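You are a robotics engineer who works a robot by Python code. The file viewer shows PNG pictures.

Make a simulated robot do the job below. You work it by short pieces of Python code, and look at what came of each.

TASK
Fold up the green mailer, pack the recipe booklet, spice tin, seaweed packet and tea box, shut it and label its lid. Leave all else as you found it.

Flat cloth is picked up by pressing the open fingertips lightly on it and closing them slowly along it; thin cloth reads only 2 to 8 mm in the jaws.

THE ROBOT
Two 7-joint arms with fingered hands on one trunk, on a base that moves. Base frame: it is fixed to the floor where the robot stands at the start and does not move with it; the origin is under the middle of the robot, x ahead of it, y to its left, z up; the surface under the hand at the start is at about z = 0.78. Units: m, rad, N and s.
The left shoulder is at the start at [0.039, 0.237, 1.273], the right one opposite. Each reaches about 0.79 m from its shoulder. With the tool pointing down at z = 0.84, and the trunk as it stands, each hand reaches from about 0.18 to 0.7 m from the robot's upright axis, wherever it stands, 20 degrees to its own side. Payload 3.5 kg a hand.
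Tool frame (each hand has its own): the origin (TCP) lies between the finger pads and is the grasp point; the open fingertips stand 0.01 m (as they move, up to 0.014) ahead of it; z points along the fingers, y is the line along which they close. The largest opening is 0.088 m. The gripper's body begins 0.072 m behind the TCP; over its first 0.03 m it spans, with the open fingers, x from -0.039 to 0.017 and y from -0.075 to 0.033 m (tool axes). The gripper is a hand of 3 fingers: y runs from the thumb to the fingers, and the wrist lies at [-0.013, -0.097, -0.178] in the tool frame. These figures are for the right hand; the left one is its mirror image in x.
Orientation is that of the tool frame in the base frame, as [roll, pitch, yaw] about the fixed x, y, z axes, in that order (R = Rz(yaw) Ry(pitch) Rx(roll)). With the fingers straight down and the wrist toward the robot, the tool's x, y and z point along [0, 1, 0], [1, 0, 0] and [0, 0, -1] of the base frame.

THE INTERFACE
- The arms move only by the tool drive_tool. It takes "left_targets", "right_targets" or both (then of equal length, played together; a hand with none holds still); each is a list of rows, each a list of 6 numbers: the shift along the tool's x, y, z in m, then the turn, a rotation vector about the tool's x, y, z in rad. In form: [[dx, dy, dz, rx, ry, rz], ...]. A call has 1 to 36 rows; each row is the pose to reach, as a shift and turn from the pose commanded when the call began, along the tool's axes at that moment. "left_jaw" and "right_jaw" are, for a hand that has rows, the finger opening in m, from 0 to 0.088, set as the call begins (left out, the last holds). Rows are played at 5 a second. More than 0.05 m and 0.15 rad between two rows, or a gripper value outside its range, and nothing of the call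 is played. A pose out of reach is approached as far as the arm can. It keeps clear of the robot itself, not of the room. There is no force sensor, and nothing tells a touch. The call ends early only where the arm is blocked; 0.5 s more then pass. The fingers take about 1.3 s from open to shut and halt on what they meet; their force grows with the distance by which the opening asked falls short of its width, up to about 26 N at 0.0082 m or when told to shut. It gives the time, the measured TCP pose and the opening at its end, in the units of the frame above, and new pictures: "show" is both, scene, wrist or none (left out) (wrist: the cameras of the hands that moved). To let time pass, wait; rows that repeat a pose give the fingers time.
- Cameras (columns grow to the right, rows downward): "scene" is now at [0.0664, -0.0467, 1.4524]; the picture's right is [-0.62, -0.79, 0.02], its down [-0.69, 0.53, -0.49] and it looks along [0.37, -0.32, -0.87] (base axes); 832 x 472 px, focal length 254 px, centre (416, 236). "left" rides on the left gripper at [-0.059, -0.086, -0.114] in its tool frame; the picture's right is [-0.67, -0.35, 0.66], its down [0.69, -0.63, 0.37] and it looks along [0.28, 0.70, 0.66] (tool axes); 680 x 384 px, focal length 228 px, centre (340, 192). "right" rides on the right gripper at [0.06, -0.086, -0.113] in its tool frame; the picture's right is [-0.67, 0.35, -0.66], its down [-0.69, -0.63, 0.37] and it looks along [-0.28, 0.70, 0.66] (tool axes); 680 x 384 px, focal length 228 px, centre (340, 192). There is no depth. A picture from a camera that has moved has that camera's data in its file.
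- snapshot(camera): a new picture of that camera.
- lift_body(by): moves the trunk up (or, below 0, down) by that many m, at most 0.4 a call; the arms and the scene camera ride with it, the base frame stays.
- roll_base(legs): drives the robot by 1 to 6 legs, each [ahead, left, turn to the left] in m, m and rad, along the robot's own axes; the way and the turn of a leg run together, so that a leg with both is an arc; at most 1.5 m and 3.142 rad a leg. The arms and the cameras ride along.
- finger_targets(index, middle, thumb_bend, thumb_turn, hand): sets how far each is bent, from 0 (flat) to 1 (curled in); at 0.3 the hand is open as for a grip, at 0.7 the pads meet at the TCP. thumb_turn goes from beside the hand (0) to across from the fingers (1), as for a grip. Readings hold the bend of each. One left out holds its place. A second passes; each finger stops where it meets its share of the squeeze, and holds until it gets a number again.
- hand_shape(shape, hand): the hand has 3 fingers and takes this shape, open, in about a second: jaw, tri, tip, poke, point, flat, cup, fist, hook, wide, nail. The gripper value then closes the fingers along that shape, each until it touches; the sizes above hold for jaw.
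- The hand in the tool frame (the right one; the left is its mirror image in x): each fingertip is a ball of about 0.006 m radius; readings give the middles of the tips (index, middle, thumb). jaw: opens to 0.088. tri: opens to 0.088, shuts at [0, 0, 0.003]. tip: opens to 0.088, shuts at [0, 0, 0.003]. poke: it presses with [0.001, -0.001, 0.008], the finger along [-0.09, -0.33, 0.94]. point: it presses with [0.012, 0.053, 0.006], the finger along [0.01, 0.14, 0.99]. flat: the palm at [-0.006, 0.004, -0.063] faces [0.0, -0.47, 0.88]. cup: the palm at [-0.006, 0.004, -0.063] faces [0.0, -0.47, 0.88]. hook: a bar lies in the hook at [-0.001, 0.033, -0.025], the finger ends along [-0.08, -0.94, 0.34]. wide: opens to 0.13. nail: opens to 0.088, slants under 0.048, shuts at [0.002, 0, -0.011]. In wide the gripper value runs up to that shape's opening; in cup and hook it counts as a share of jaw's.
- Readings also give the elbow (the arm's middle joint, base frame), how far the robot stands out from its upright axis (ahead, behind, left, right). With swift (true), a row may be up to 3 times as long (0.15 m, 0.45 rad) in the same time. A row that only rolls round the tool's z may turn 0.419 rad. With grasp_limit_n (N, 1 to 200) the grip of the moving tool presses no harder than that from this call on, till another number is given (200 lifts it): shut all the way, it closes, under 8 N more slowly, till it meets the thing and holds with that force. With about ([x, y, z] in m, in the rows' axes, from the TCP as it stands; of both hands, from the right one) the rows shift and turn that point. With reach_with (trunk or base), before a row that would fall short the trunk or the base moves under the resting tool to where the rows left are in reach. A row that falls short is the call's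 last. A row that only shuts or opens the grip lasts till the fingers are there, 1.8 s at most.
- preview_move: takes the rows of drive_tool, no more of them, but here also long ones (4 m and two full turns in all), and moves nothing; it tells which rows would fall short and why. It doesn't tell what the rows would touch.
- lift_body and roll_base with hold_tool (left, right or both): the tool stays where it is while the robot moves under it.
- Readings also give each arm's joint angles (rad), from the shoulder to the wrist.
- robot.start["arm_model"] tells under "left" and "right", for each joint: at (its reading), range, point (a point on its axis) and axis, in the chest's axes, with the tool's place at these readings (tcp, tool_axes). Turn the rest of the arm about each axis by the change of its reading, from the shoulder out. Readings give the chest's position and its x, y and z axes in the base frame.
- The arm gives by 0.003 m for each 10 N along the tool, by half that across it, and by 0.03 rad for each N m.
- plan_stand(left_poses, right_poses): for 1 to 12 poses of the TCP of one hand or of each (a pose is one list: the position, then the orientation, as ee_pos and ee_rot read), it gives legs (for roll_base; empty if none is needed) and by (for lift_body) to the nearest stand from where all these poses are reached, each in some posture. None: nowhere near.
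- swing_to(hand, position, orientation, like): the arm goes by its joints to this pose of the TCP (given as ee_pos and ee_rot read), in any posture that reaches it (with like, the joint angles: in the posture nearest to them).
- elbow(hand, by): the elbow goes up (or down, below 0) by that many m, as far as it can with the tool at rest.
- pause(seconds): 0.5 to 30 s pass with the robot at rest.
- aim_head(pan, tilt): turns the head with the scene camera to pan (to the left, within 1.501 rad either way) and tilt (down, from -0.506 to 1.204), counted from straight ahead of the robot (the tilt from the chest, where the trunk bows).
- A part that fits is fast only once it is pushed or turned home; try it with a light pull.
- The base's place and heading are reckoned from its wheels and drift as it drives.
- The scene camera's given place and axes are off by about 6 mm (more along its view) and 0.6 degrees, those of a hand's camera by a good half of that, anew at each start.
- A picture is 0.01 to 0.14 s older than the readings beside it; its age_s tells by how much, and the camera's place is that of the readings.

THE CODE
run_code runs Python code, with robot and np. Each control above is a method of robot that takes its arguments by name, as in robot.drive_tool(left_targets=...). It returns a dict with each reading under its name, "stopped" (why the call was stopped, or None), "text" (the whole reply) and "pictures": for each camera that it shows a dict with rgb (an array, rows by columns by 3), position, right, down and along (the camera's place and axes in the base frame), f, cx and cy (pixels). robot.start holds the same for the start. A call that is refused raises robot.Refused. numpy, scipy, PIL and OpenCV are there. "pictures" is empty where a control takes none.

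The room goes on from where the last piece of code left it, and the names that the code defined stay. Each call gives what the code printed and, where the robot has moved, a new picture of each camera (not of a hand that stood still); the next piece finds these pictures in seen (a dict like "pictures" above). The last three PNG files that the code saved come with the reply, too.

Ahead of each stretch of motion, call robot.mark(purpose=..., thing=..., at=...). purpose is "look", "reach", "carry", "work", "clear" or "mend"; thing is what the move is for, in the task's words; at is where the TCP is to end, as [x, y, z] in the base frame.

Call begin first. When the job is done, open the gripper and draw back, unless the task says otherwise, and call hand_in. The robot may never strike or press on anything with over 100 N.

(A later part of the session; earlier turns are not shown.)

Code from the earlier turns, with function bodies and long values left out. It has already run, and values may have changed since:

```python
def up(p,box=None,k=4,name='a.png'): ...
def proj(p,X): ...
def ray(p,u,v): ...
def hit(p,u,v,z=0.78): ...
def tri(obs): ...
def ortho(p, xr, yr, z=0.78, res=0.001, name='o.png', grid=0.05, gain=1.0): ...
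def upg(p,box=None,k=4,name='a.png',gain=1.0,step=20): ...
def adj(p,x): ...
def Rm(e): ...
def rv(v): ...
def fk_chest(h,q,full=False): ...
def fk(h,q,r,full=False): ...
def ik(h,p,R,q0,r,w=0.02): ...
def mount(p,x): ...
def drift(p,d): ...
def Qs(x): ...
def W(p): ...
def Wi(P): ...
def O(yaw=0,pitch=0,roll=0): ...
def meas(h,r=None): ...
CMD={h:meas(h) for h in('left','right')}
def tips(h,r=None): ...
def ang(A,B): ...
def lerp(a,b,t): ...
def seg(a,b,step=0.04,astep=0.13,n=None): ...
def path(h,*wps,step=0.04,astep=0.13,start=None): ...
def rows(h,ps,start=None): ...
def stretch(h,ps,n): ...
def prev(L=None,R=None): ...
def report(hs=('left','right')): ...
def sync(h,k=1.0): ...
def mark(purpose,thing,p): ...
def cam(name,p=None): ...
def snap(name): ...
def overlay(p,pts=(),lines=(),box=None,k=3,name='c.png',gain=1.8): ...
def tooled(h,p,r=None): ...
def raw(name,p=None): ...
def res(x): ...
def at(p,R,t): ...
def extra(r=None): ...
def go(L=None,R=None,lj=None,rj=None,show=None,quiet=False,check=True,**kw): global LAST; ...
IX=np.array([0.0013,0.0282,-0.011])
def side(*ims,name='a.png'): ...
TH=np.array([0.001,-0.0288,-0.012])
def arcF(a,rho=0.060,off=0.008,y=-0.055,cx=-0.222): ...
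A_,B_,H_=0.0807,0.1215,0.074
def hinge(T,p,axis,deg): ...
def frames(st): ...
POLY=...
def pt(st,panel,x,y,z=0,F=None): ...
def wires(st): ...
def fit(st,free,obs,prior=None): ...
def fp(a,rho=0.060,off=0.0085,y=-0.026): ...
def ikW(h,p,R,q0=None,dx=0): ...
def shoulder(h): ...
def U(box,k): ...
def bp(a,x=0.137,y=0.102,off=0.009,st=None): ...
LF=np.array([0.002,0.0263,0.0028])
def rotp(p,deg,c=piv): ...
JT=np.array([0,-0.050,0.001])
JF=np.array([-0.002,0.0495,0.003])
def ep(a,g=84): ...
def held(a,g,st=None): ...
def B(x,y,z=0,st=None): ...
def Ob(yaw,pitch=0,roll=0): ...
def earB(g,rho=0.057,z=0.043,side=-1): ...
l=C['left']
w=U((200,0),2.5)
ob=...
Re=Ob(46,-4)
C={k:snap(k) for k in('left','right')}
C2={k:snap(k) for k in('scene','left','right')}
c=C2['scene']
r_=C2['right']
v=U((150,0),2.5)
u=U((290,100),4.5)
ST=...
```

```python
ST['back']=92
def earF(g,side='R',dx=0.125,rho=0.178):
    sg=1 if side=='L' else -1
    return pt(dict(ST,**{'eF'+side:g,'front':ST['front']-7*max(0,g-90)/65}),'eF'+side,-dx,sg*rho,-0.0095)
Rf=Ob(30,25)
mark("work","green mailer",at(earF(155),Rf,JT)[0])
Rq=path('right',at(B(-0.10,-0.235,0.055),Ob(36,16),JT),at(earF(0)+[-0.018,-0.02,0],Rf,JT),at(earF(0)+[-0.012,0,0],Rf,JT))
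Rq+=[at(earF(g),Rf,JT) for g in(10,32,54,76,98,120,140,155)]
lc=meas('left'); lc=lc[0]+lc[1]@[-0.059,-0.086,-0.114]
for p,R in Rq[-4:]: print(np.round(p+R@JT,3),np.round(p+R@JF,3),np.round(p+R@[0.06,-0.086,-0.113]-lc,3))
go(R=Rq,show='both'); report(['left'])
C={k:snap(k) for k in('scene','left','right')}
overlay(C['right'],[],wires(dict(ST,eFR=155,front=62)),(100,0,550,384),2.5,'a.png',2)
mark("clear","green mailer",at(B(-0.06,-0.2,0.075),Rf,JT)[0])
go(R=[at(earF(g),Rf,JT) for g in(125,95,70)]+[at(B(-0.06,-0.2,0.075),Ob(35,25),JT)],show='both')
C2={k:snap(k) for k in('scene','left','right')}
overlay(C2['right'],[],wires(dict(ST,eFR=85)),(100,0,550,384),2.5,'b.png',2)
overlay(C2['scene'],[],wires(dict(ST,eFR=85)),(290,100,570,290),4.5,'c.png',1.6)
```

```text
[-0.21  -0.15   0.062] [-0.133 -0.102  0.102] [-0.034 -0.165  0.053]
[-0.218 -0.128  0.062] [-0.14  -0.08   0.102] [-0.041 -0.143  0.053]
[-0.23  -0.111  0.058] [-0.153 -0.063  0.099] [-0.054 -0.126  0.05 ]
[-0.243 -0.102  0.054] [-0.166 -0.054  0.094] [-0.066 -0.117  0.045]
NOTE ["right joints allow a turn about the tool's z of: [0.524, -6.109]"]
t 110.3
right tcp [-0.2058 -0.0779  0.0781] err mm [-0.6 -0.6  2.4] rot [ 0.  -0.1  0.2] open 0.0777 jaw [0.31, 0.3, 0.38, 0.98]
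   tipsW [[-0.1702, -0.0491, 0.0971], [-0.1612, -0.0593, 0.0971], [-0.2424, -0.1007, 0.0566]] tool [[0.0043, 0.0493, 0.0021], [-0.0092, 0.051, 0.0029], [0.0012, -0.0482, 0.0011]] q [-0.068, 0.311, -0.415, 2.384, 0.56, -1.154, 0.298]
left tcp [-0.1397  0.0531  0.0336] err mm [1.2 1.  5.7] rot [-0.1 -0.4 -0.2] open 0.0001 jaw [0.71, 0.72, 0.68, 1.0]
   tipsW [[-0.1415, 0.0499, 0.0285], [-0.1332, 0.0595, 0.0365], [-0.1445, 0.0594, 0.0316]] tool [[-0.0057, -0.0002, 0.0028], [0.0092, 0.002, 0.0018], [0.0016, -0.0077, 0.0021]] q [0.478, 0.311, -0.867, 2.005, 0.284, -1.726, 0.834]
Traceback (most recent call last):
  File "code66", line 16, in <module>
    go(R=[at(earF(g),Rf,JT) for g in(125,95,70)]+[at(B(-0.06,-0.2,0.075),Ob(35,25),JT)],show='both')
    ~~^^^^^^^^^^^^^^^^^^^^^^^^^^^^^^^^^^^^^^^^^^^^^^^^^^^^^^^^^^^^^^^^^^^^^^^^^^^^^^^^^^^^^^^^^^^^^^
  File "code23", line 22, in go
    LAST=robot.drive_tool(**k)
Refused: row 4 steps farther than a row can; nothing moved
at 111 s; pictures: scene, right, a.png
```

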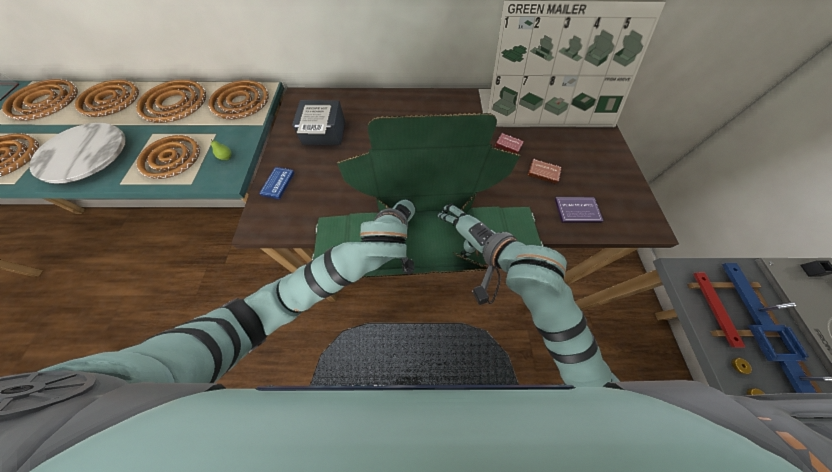

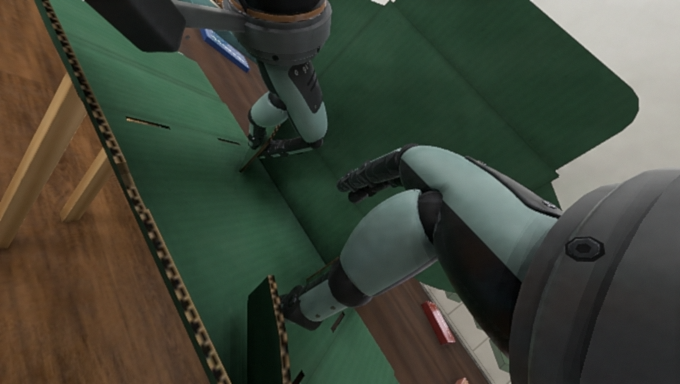

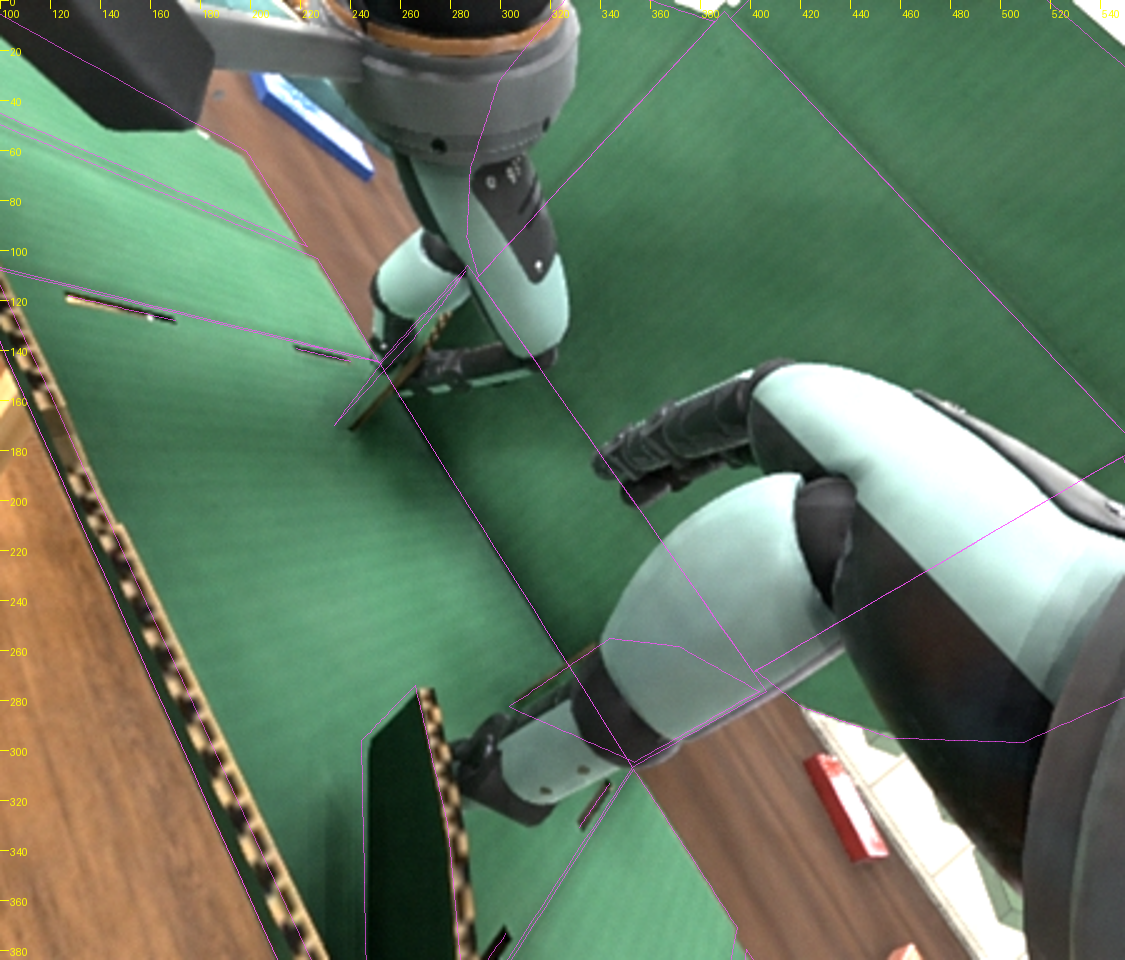

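```python
def dens(h,ps,start=None):
    a=start or CMD[h]; out=[]
    for b in ps:
        out+=seg(a,b,0.047,0.14); a=b
    return out
mark("clear","green mailer",at(B(-0.06,-0.2,0.075),Rf,JT)[0])
go(R=dens('right',[at(earF(g),Rf,JT) for g in(125,95,70)]+[at(B(-0.06,-0.2,0.075),Ob(35,25),JT)]),show='both')
C2={k:snap(k) for k in('scene','left','right')}
overlay(C2['right'],[],wires(dict(ST,eFR=85)),(100,0,550,384),2.5,'b.png',2)
overlay(C2['scene'],[],wires(dict(ST,eFR=85)),(290,100,570,290),4.5,'c.png',1.6)
```

```text
NOTE ["right joints allow a turn about the tool's z of: [1.222, -4.712]"]
t 112.1
right tcp [-0.1886 -0.2026  0.0968] err mm [-0.6 -0.9  0.8] rot [ 0.2 -0.   0.1] open 0.0808 jaw [0.31, 0.3, 0.34, 0.97]
   tipsW [[-0.1556, -0.171, 0.1158], [-0.1458, -0.1804, 0.1158], [-0.224, -0.2309, 0.0746]] tool [[0.0043, 0.0493, 0.0021], [-0.0092, 0.051, 0.0029], [-0.0002, -0.0504, 0.0009]] q [-0.099, 0.789, -0.093, 2.321, 1.154, -0.885, 0.072]
at 112 s; pictures: scene, right, b.png, c.png
```

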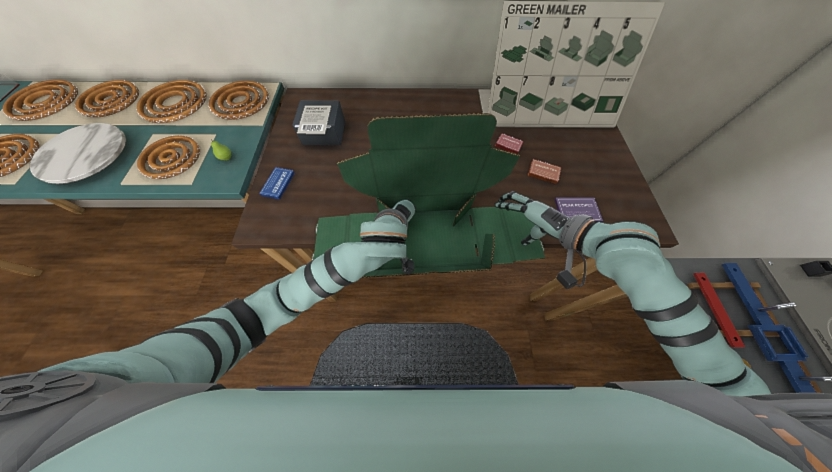

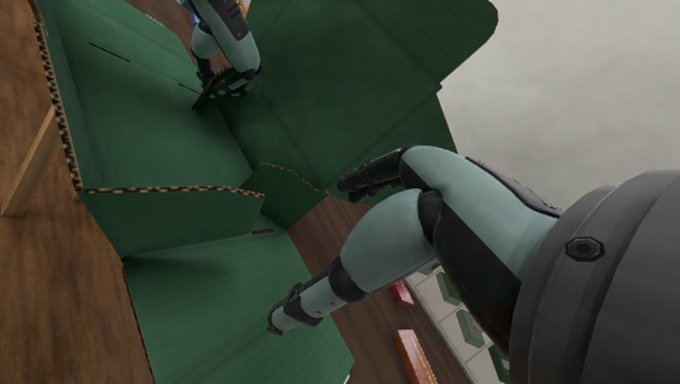

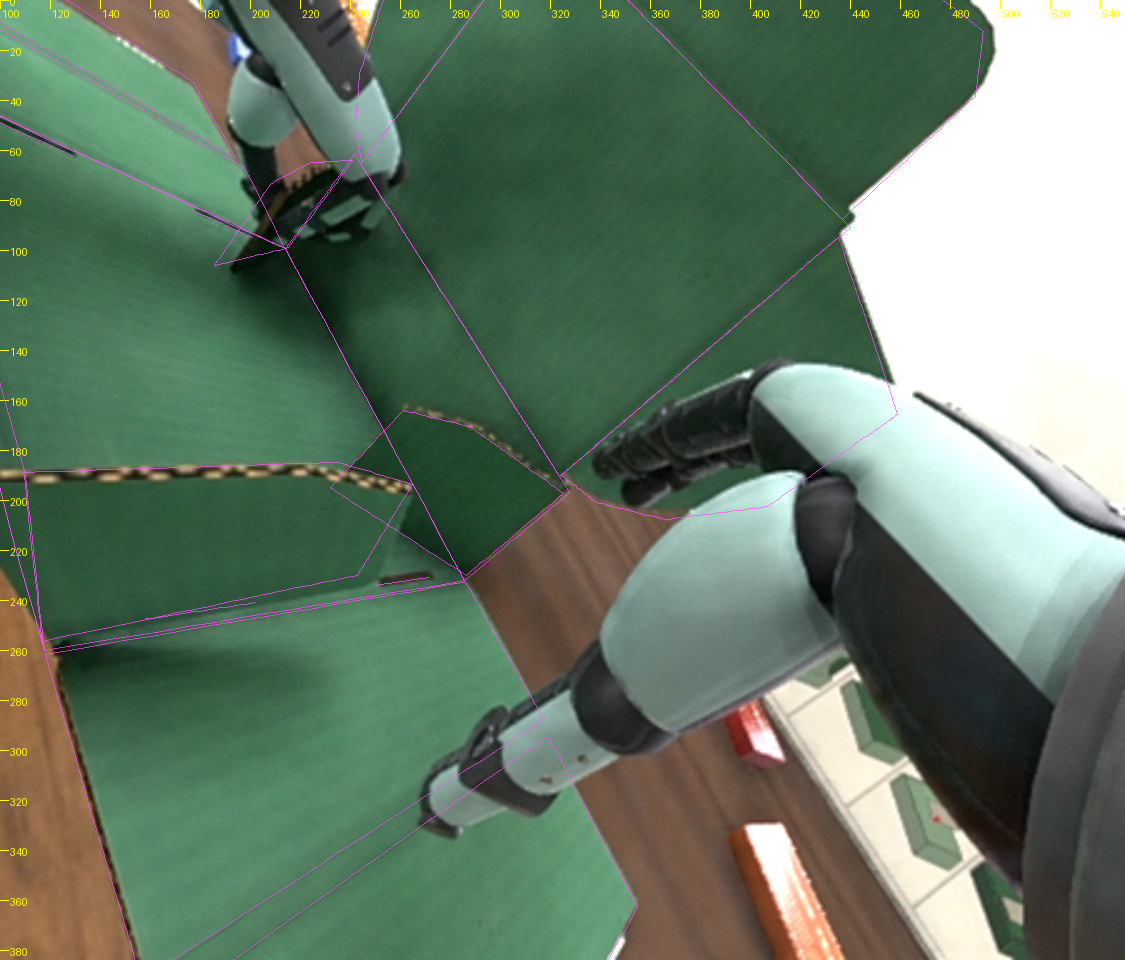

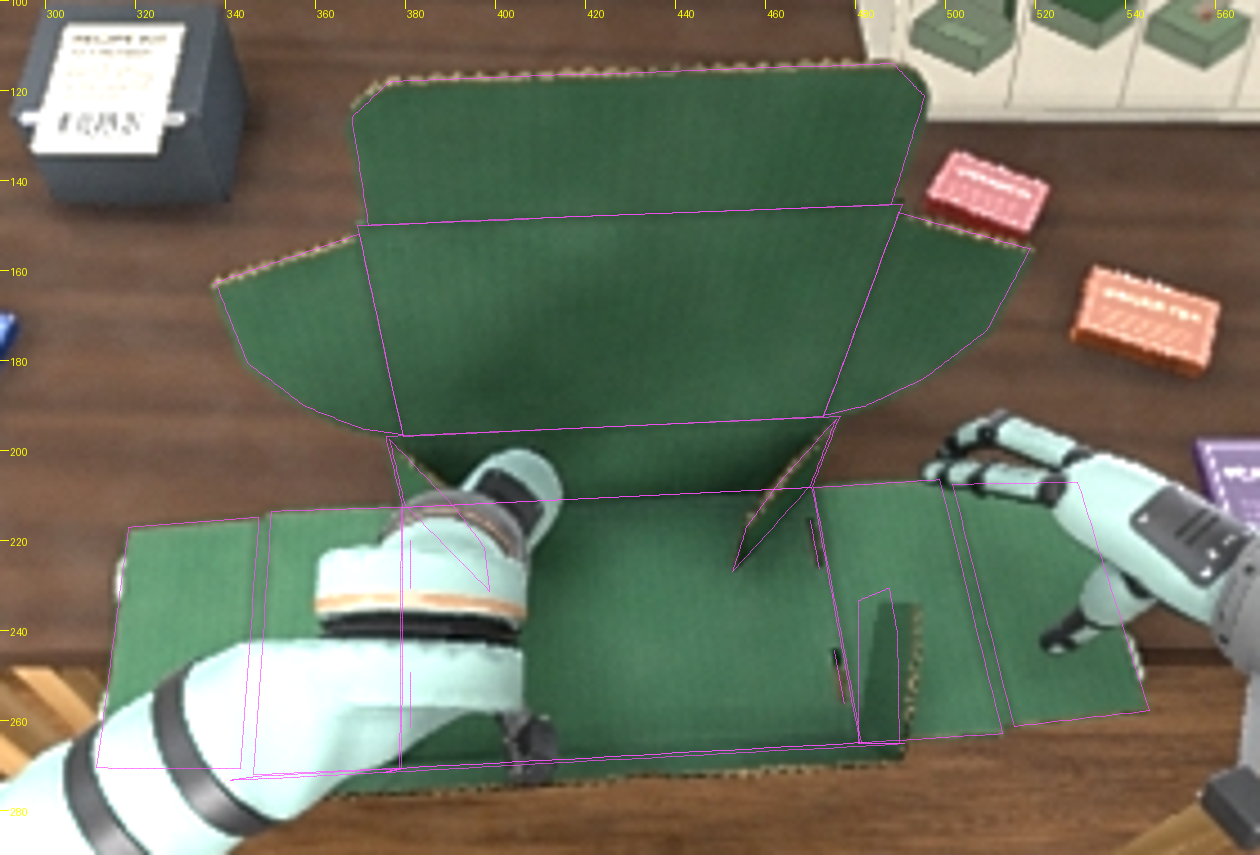

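```python
import inspect
print(ST)
report()
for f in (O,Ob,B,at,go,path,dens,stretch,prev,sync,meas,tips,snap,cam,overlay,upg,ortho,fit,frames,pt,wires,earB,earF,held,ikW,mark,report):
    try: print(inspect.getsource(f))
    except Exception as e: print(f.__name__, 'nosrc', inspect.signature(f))
print(JT,JF,TH,IX,LF)
```

```text
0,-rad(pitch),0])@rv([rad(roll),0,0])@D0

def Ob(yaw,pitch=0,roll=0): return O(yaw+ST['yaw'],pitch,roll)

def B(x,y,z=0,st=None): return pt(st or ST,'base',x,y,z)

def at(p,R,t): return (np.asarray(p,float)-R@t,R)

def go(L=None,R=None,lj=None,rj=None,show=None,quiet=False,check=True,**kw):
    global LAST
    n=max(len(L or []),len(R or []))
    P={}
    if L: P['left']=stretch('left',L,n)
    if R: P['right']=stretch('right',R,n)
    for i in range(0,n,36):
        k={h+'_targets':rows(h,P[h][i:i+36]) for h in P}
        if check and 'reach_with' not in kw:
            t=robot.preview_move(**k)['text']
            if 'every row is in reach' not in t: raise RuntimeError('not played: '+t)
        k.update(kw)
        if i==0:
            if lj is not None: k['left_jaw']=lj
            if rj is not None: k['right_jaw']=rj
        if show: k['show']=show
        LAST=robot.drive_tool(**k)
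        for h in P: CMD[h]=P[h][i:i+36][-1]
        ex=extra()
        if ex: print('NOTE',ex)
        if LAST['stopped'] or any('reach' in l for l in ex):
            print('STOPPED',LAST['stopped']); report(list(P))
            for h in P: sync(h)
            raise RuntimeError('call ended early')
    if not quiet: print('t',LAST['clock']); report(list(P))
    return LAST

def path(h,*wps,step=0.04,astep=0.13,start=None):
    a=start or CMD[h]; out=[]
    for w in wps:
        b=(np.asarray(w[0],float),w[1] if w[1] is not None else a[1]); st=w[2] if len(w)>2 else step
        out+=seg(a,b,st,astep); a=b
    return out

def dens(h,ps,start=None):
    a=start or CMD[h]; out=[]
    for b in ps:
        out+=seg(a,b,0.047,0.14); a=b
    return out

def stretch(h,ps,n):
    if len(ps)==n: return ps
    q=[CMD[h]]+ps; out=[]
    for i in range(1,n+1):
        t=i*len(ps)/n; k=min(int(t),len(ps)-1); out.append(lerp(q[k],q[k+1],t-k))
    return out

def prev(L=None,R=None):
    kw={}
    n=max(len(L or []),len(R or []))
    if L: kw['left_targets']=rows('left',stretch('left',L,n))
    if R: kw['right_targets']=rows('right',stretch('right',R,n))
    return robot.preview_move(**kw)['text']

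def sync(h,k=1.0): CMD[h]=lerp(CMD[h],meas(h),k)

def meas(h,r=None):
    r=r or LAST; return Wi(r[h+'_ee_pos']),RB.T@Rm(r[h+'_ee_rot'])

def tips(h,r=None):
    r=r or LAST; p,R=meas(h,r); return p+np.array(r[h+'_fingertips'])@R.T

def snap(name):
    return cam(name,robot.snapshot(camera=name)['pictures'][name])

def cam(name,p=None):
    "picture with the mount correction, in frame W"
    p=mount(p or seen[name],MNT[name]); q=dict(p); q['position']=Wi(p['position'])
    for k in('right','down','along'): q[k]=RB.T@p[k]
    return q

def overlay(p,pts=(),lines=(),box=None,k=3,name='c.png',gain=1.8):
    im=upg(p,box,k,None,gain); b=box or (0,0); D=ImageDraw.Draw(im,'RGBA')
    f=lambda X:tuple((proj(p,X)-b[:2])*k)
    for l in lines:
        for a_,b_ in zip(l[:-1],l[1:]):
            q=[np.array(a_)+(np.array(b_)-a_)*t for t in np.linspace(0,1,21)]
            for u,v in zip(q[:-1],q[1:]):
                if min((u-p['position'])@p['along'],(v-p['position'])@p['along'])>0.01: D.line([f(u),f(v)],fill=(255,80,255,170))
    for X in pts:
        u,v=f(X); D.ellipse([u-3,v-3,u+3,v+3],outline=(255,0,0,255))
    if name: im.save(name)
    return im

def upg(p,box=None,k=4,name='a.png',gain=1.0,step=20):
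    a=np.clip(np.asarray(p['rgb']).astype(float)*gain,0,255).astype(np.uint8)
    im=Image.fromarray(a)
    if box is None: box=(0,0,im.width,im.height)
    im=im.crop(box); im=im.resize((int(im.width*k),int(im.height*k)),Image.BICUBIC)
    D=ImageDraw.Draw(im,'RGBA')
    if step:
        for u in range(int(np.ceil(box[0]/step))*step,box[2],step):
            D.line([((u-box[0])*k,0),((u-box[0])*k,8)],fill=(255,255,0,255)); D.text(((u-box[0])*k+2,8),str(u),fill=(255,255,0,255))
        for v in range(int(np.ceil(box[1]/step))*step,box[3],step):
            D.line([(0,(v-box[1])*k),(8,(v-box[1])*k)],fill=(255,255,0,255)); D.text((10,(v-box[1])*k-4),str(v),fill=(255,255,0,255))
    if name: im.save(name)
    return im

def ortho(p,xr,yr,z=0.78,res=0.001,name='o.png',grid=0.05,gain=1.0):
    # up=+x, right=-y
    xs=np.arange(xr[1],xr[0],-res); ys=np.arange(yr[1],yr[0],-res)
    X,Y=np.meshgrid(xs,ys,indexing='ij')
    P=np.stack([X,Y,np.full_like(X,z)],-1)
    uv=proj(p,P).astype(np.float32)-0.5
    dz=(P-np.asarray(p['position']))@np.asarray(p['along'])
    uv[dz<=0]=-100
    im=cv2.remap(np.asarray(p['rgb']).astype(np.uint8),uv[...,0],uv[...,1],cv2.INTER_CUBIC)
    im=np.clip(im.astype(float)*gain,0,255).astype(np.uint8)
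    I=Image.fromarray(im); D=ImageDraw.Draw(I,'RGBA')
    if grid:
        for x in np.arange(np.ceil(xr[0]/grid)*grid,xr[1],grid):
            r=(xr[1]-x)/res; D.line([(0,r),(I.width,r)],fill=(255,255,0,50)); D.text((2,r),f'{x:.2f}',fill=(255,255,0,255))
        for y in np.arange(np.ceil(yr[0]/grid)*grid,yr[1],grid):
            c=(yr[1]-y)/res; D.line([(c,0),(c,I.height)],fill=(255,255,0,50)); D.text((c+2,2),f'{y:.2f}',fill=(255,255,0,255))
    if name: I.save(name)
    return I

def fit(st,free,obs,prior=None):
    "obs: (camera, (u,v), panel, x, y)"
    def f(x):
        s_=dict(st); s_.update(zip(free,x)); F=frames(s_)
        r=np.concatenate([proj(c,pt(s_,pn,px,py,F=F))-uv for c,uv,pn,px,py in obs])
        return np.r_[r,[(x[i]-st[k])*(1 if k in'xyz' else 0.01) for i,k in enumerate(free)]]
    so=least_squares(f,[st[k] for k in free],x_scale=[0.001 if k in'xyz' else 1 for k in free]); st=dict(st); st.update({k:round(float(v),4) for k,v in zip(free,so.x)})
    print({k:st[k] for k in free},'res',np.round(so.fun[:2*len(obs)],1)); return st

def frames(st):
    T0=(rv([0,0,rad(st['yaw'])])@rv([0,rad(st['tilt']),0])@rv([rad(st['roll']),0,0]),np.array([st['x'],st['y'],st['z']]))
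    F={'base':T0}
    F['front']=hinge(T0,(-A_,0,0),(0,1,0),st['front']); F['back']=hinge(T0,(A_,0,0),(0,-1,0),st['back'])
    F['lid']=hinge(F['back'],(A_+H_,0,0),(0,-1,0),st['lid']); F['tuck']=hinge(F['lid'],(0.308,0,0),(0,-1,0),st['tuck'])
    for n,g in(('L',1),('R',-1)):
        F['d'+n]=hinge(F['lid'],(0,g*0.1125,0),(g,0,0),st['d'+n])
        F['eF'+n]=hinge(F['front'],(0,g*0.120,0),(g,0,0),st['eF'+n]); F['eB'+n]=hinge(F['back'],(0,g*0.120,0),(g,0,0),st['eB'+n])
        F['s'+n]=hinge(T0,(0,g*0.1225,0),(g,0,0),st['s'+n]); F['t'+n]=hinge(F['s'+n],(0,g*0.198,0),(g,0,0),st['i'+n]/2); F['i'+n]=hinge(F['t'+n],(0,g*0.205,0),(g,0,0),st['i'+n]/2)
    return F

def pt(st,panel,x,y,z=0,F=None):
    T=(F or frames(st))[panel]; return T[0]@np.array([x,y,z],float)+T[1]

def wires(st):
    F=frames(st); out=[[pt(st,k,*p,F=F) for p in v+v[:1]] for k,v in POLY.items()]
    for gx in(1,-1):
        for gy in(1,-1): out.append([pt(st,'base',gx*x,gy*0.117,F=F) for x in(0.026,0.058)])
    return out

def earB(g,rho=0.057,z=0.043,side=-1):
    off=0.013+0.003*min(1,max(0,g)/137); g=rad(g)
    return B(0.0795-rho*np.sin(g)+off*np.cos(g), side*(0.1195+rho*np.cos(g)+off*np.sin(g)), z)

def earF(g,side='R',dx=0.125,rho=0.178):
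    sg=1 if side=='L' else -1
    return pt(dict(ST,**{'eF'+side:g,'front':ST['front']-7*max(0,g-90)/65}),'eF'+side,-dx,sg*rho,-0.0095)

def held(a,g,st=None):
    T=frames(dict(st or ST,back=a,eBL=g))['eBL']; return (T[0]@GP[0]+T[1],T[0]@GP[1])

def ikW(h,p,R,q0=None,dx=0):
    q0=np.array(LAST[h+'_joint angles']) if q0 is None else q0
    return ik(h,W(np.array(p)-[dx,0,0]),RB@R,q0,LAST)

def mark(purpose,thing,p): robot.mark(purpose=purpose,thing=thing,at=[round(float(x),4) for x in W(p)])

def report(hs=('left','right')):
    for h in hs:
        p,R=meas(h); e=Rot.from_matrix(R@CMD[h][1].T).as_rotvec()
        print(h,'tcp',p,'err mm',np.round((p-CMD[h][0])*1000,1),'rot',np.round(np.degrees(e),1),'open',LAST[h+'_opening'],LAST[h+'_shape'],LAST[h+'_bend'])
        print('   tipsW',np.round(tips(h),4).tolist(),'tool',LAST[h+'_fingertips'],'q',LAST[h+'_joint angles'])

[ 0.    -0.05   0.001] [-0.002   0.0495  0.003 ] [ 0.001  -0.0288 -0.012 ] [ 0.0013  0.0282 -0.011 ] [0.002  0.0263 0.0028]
at 112 s; pictures: none, as the robot has not moved
```

```python
ST['eFR']=80
print(ST)
report()
S=snap('scene'); Rr=snap('right'); Lc=snap('left')
overlay(S,[],wires(ST),(230,120,630,400),3,'a.png',1.5)
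upg(Rr,None,2,'b.png',1.5)
upg(Lc,None,2,'c.png',1.5)
```

```text
{'x': -0.1751, 'y': -0.0264, 'z': -0.001, 'yaw': 3.3879, 'tilt': 0, 'roll': 0, 'front': 69.3147, 'back': 92, 'lid': 0, 'tuck': 0, 'dL': 0, 'dR': 0, 'eFL': 0, 'eFR': 80, 'eBL': 129, 'eBR': 134.2664, 'sL': 1.724, 'sR': 1.4779, 'iL': 0, 'iR': 0}
left tcp [-0.1398  0.0531  0.0336] err mm [1.1 1.  5.7] rot [-0.1 -0.4 -0.1] open 0.0001 jaw [0.71, 0.72, 0.68, 1.0]
   tipsW [[-0.1416, 0.0499, 0.0285], [-0.1333, 0.0595, 0.0366], [-0.1446, 0.0594, 0.0316]] tool [[-0.0057, -0.0002, 0.0028], [0.0092, 0.002, 0.0018], [0.0016, -0.0077, 0.0021]] q [0.476, 0.312, -0.867, 2.004, 0.283, -1.724, 0.834]
right tcp [-0.1886 -0.2026  0.0968] err mm [-0.6 -0.9  0.8] rot [ 0.2 -0.   0.1] open 0.0808 jaw [0.31, 0.3, 0.34, 0.97]
   tipsW [[-0.1556, -0.171, 0.1158], [-0.1458, -0.1804, 0.1158], [-0.224, -0.2309, 0.0746]] tool [[0.0043, 0.0493, 0.0021], [-0.0092, 0.051, 0.0029], [-0.0002, -0.0504, 0.0009]] q [-0.099, 0.789, -0.093, 2.321, 1.154, -0.885, 0.072]
at 114 s; pictures: a.png, b.png, c.png
```

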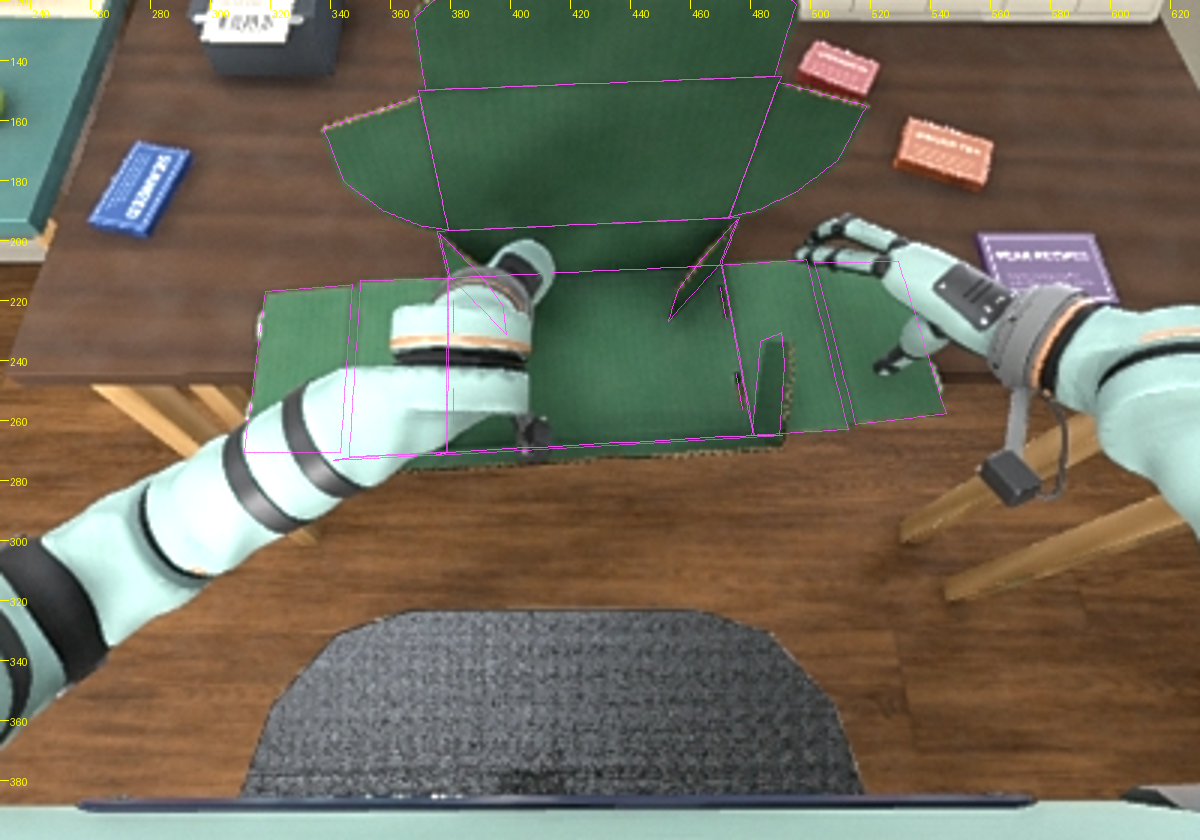

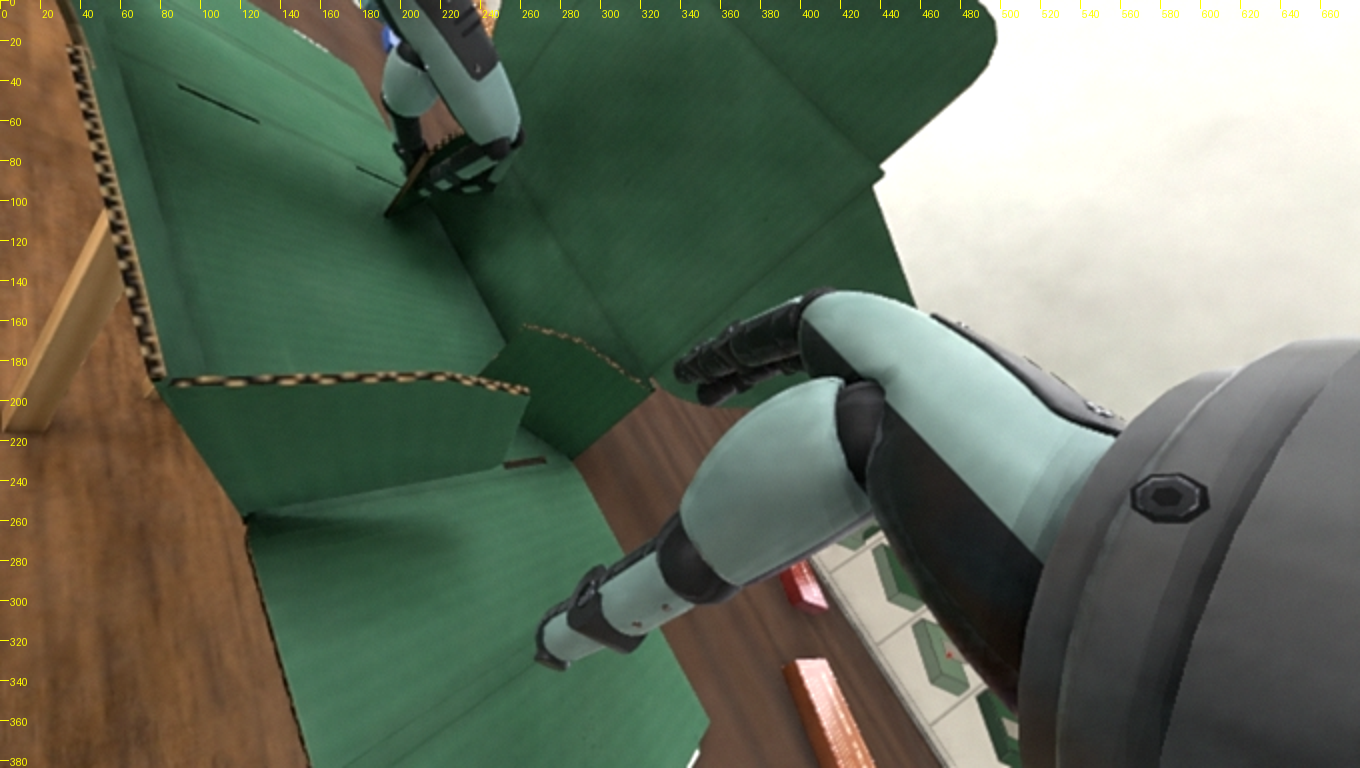

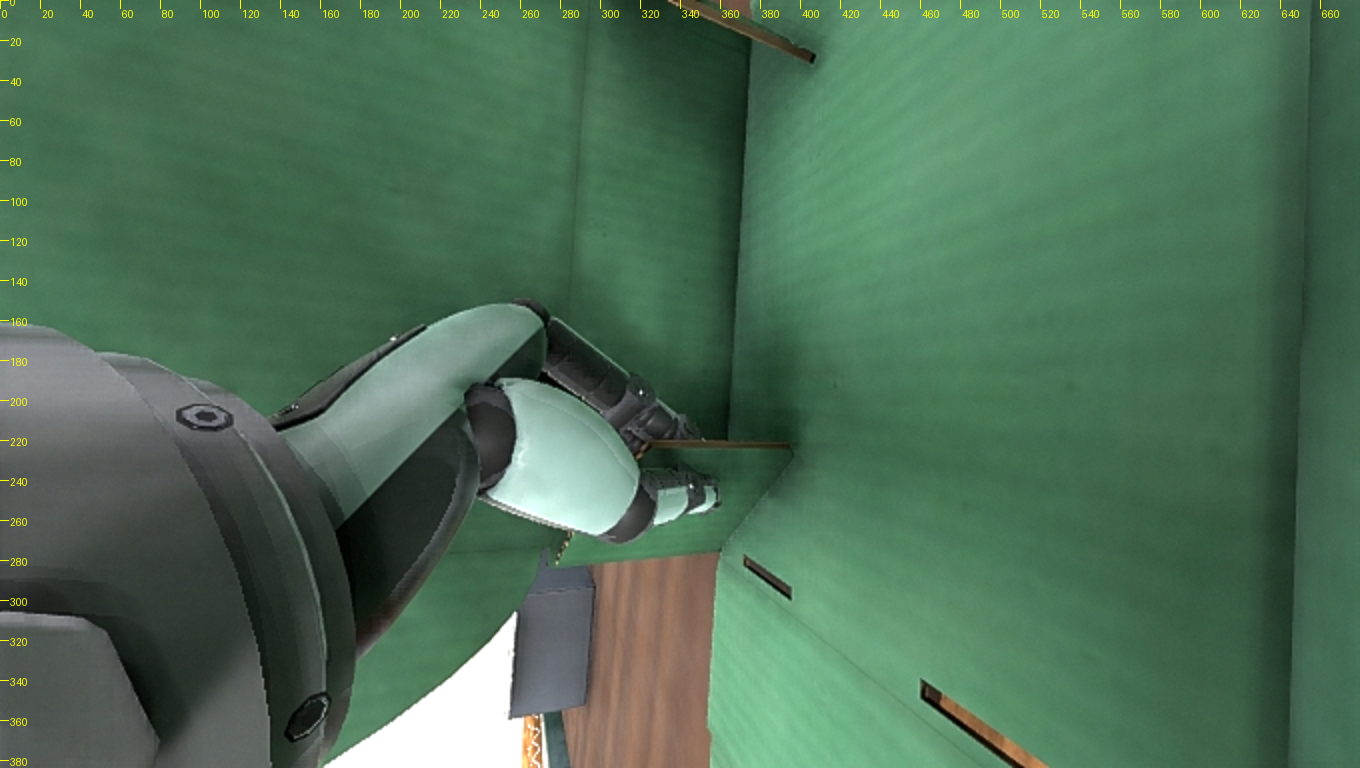

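```python
for k,v in POLY.items(): print(k,v)
print(A_,B_,H_)
overlay(Rr,[],wires(ST),(0,0,520,384),2.6,'b.png',1.6)
overlay(S,[],wires(ST),(440,130,560,290),7,'a.png',1.8)
```

```text
base [(0.0807, 0.1215), (0.0807, -0.1215), (-0.0807, -0.1215), (-0.0807, 0.1215)]
front [(-0.0807, 0.1215), (-0.1547, 0.1215), (-0.1547, -0.1215), (-0.0807, -0.1215)]
back [(0.0807, 0.1215), (0.1547, 0.1215), (0.1547, -0.1215), (0.0807, -0.1215)]
lid [(0.1547, 0.1125), (0.308, 0.1125), (0.308, -0.1125), (0.1547, -0.1125)]
tuck [(0.308, 0.108), (0.362, 0.106), (0.377, 0.09), (0.377, -0.09), (0.362, -0.106), (0.308, -0.108)]
dL [(0.156, 0.1125), (0.163, 0.133), (0.185, 0.158), (0.222, 0.178), (0.278, 0.178), (0.303, 0.1125)]
eBL [(0.083, 0.12), (0.083, 0.196), (0.136, 0.196), (0.149, 0.172), (0.152, 0.12)]
eFL [(-0.083, 0.12), (-0.083, 0.196), (-0.136, 0.196), (-0.149, 0.172), (-0.152, 0.12)]
sL [(0.0807, 0.1225), (0.0807, 0.198), (-0.0807, 0.198), (-0.0807, 0.1225)]
iL [(0.077, 0.205), (0.073, 0.279), (-0.073, 0.279), (-0.077, 0.205)]
dR [(0.156, -0.1125), (0.163, -0.133), (0.185, -0.158), (0.222, -0.178), (0.278, -0.178), (0.303, -0.1125)]
eBR [(0.083, -0.12), (0.083, -0.196), (0.136, -0.196), (0.149, -0.172), (0.152, -0.12)]
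eFR [(-0.083, -0.12), (-0.083, -0.196), (-0.136, -0.196), (-0.149, -0.172), (-0.152, -0.12)]
sR [(0.0807, -0.1225), (0.0807, -0.198), (-0.0807, -0.198), (-0.0807, -0.1225)]
iR [(0.077, -0.205), (0.073, -0.279), (-0.073, -0.279), (-0.077, -0.205)]
0.0807 0.1215 0.074
at 114 s; pictures: b.png, a.png
```

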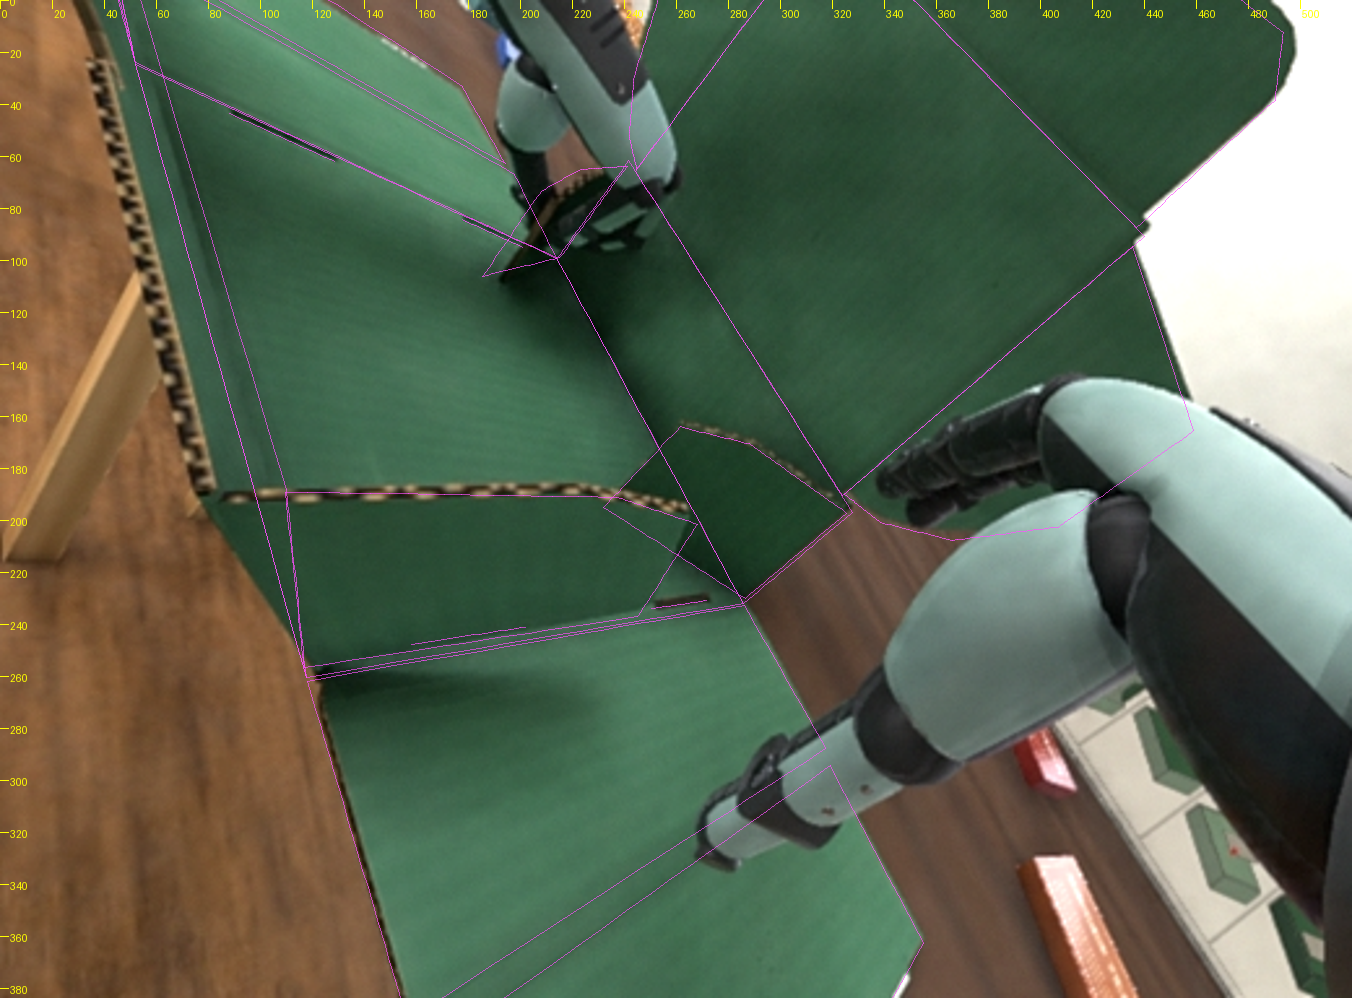

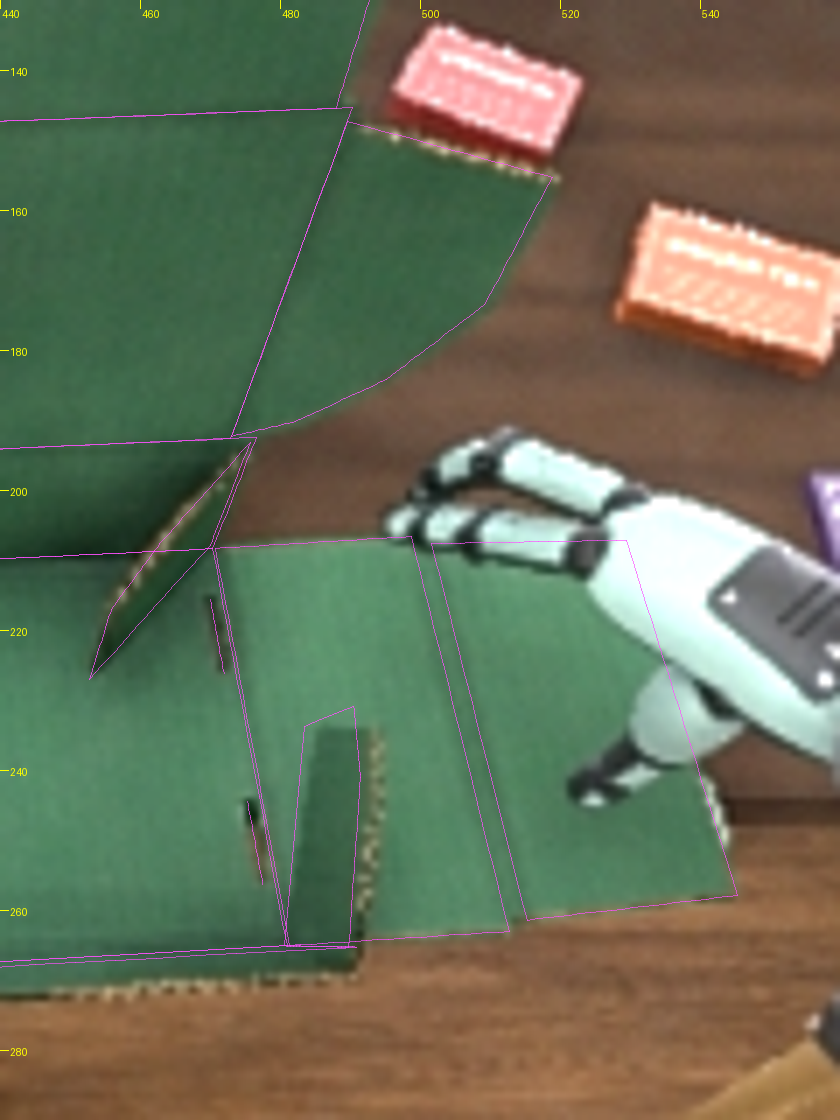

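```python
uR=lambda u,v:np.array([u/2.6,v/2.6]); uS=lambda u,v:np.array([440+u/7,130+v/7])
obs=[(Rr,uR(205,495),'front',-0.1547,-0.1215),(S,uS(357,975),'front',-0.1547,-0.1215),
     (Rr,uR(688,508),'eFR',-0.136,-0.196),(S,uS(378,730),'eFR',-0.136,-0.196),(S,uS(316,730),'eFR',-0.083,-0.196)]
st=fit(ST,['front','eFR'],obs)
overlay(Rr,[],wires(st),(0,0,400,384),2.6,'b.png',1.6)
```

```text
{'front': 62.7146, 'eFR': 79.948} res [ 0.2  2.   0.2  0.1 -1.3  1.3 -1.9 -0.7 -0.5 -0.7]
at 114 s; pictures: b.png
```

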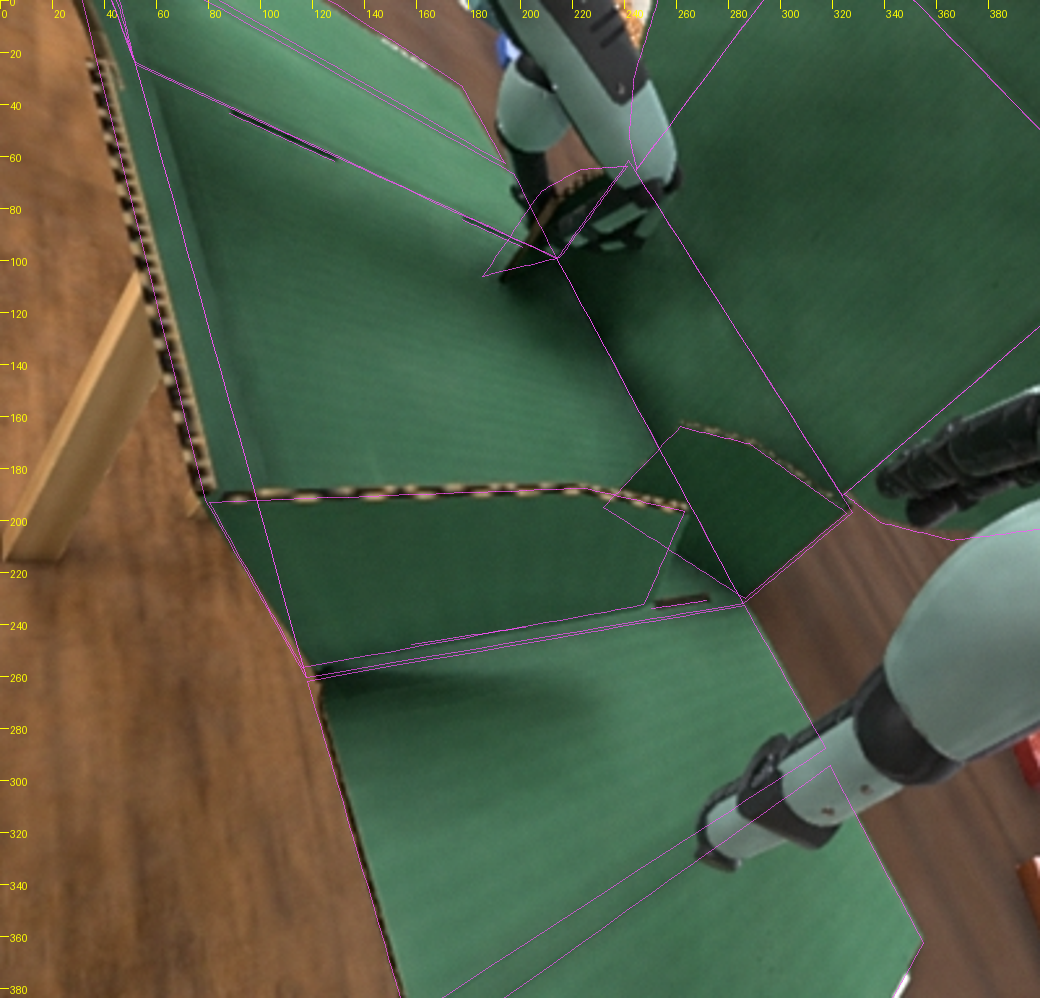

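```python
ST=st
def fp(s,i,d,x,side='R',off=0.008):
    sg=1 if side=='L' else -1
    return pt(dict(ST,**{'s'+side:s,'i'+side:i}),'i'+side,x,sg*(0.205+d),-off)
appr=[at(B(-0.095,-0.29,0.045),Ob(45,50),JF),at(B(-0.09,-0.30,-0.005),Ob(48,64),JF),at(B(-0.078,-0.285,-0.034),Ob(50,70),JF),at(B(-0.059,-0.262,-0.030),Ob(50,70),JF)]
lift=[at(fp(s,i,d,x),Ob(y,p),JF) for s,i,d,x,y,p in [(0,0,0.056,-0.059,52,70),(10,8,0.054,-0.059,55,70),(22,16,0.052,-0.058,60,68),(35,22,0.051,-0.056,66,66),(50,28,0.05,-0.053,73,64),(65,34,0.05,-0.05,80,62),(78,40,0.05,-0.047,85,60),(90,46,0.05,-0.045,90,58),(90,68,0.048,-0.045,90,55),(90,90,0.045,-0.045,90,50)]]
print(np.array(robot.start['arm_model']['right']['joints'][0]['range']) if 'joints' in robot.start['arm_model']['right'] else robot.start['arm_model']['right'])
q=None
for p,R in appr+lift:
    r=ikW('right',p,R,q); 
    print(np.round(p,3),'thumb',np.round(p+R@JT,3),'wrist',np.round(p+R@[-0.013,-0.097,-0.178],3),r)
    q=r[0] if isinstance(r,tuple) else r
print(prev(R=appr+lift))
ortho(S,(-0.33,0.0),(-0.6,-0.1),-0.003,0.0005,'a.png',0.05,1.6)
```

```text
{'at': [-0.70023, 1.7668, -0.02217, 2.02214, 0.69412, -0.33022, 1.18403], 'range': [[-1.15192, 2.96706], [-0.40143, 2.56563], [-2.56563, 2.56563], [0.03491, 2.51327], [-2.86234, 2.86234], [-2.86234, 2.86234], [-3.00197, 3.00197]], 'point': [[0.0378, -0.1706, 0.0015], [0.0249, -0.2366, 0.006], [0.0189, -0.3245, 0.0259], [0.0264, -0.5353, 0.054], [0.0986, -0.5402, -0.0089], [0.2358, -0.4917, -0.1378], [0.2706, -0.4918, -0.1804]], 'axis': [[-0.0006, -0.9548, 0.2973], [-0.7657, 0.1916, 0.6139], [-0.0673, -0.9732, 0.2198], [0.6564, 0.1228, 0.7443], [0.7055, 0.2495, -0.6633], [0.9378, -0.3255, 0.1209], [0.6325, -0.0022, -0.7746]], 'slides': [False, False, False, False, False, False, False], 'tcp':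 [0.3395, -0.4795, -0.3118], 'tool_axes': [[-0.0007, 1.0, -0.0034], [0.9992, 0.0008, 0.039], [0.039, -0.0033, -0.9992]]}
[-0.277 -0.346  0.008] thumb [-0.298 -0.369 -0.031] wrist [-0.399 -0.503  0.048] (array([-0.2722,  0.3227,  0.5273,  1.6099,  2.5309, -1.6856, -1.1819]), np.float64(3.918031536466613e-05), np.float64(0.00037176270756528613))
[-0.264 -0.349 -0.049] thumb [-0.277 -0.365 -0.095] wrist [-0.38  -0.515 -0.058] (array([-0.0358,  0.34  ,  0.5245,  1.0152,  2.8623, -2.0999, -1.3222]), np.float64(3.375914961527356e-05), np.float64(0.00025068783594658315))
[-0.25 -0.33 -0.08] thumb [-0.259 -0.343 -0.128] wrist [-0.359 -0.499 -0.111] (array([ 0.2243,  0.3114,  0.8069,  0.548 ,  2.8623, -2.5701, -1.202 ]), np.float64(6.313691522883299e-05), np.float64(0.0006676222313760892))
[-0.232 -0.306 -0.076] thumb [-0.242 -0.319 -0.124] wrist [-0.341 -0.475 -0.107] (array([ 0.2225,  0.2233,  0.8276,  0.6834,  2.75  , -2.4618, -1.2226]), np.float64(1.087873116814658e-05), np.float64(8.809934570020511e-05))
[-0.231 -0.306 -0.054] thumb [-0.241 -0.319 -0.102] wrist [-0.335 -0.478 -0.085] (array([ 0.177 ,  0.1935,  0.7888,  0.8588,  2.78  , -2.4287, -1.1214]), np.float64(9.966474603812131e-06), np.float64(3.5280649480706766e-05))
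[-0.231 -0.303 -0.023] thumb [-0.239 -0.316 -0.07 ] wrist [-0.325 -0.48  -0.053] (array([ 0.1306,  0.1758,  0.7384,  1.0518,  2.8112, -2.384 , -1.0056]), np.float64(8.442382151003165e-06), np.float64(2.9055081962476162e-05))
[-0.23  -0.292  0.012] thumb [-0.238 -0.308 -0.035] wrist [-0.308 -0.478 -0.012] (array([ 0.0963,  0.1747,  0.6763,  1.2472,  2.804 , -2.3336, -0.8837]), np.float64(6.988255236125558e-06), np.float64(2.9253932441068188e-05))
[-0.228 -0.274  0.042] thumb [-0.235 -0.292 -0.004] wrist [-0.287 -0.467  0.026] (array([ 0.0881,  0.1901,  0.6024,  1.389 ,  2.7995, -2.3023, -0.7783]), np.float64(4.403251663548518e-06), np.float64(1.7944494969524646e-05))
[-0.224 -0.245  0.067] thumb [-0.229 -0.265  0.022] wrist [-0.259 -0.445  0.058] (array([ 0.1044,  0.2031,  0.514 ,  1.4983,  2.7862, -2.2819, -0.6855]), np.float64(3.0900613041015085e-06), np.float64(1.4245541014258434e-05))
[-0.221 -0.21   0.083] thumb [-0.223 -0.232  0.038] wrist [-0.231 -0.413  0.081] (array([ 0.1412,  0.2044,  0.4207,  1.5615,  2.7604, -2.2769, -0.6175]), np.float64(1.766966505263576e-06), np.float64(1.0599270392932375e-05))
[-0.218 -0.177  0.086] thumb [-0.218 -0.201  0.043] wrist [-0.21  -0.38   0.091] (array([ 0.179 ,  0.1818,  0.3489,  1.5881,  2.7099, -2.2796, -0.5835]), np.float64(1.2605350137840773e-06), np.float64(7.932819856447034e-06))
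[-0.215 -0.147  0.081] thumb [-0.214 -0.173  0.038] wrist [-0.19  -0.348  0.093] (array([ 0.2232,  0.1616,  0.2775,  1.5679,  2.6686, -2.3023, -0.5715]), np.float64(1.0937936616950344e-06), np.float64(5.315999798214086e-06))
[-0.216 -0.137  0.067] thumb [-0.214 -0.165  0.025] wrist [-0.191 -0.337  0.09 ] (array([ 0.2211,  0.1301,  0.2733,  1.5726,  2.5895, -2.3111, -0.5859]), np.float64(1.341146574158245e-06), np.float64(1.1174649992817045e-05))
[-0.216 -0.136  0.051] thumb [-0.214 -0.167  0.013] wrist [-0.191 -0.333  0.092] (array([ 0.2202,  0.1207,  0.2707,  1.5852,  2.5028, -2.3249, -0.5907]), np.float64(1.1802225259998593e-06), np.float64(1.1731257752463521e-05))
every row is in reach
right fingertips at the last pose, as now bent (base frame): [[0.136, -0.41, 0.871], [0.151, -0.409, 0.872], [0.138, -0.476, 0.795]]
at 116 s; pictures: scene, a.png
```

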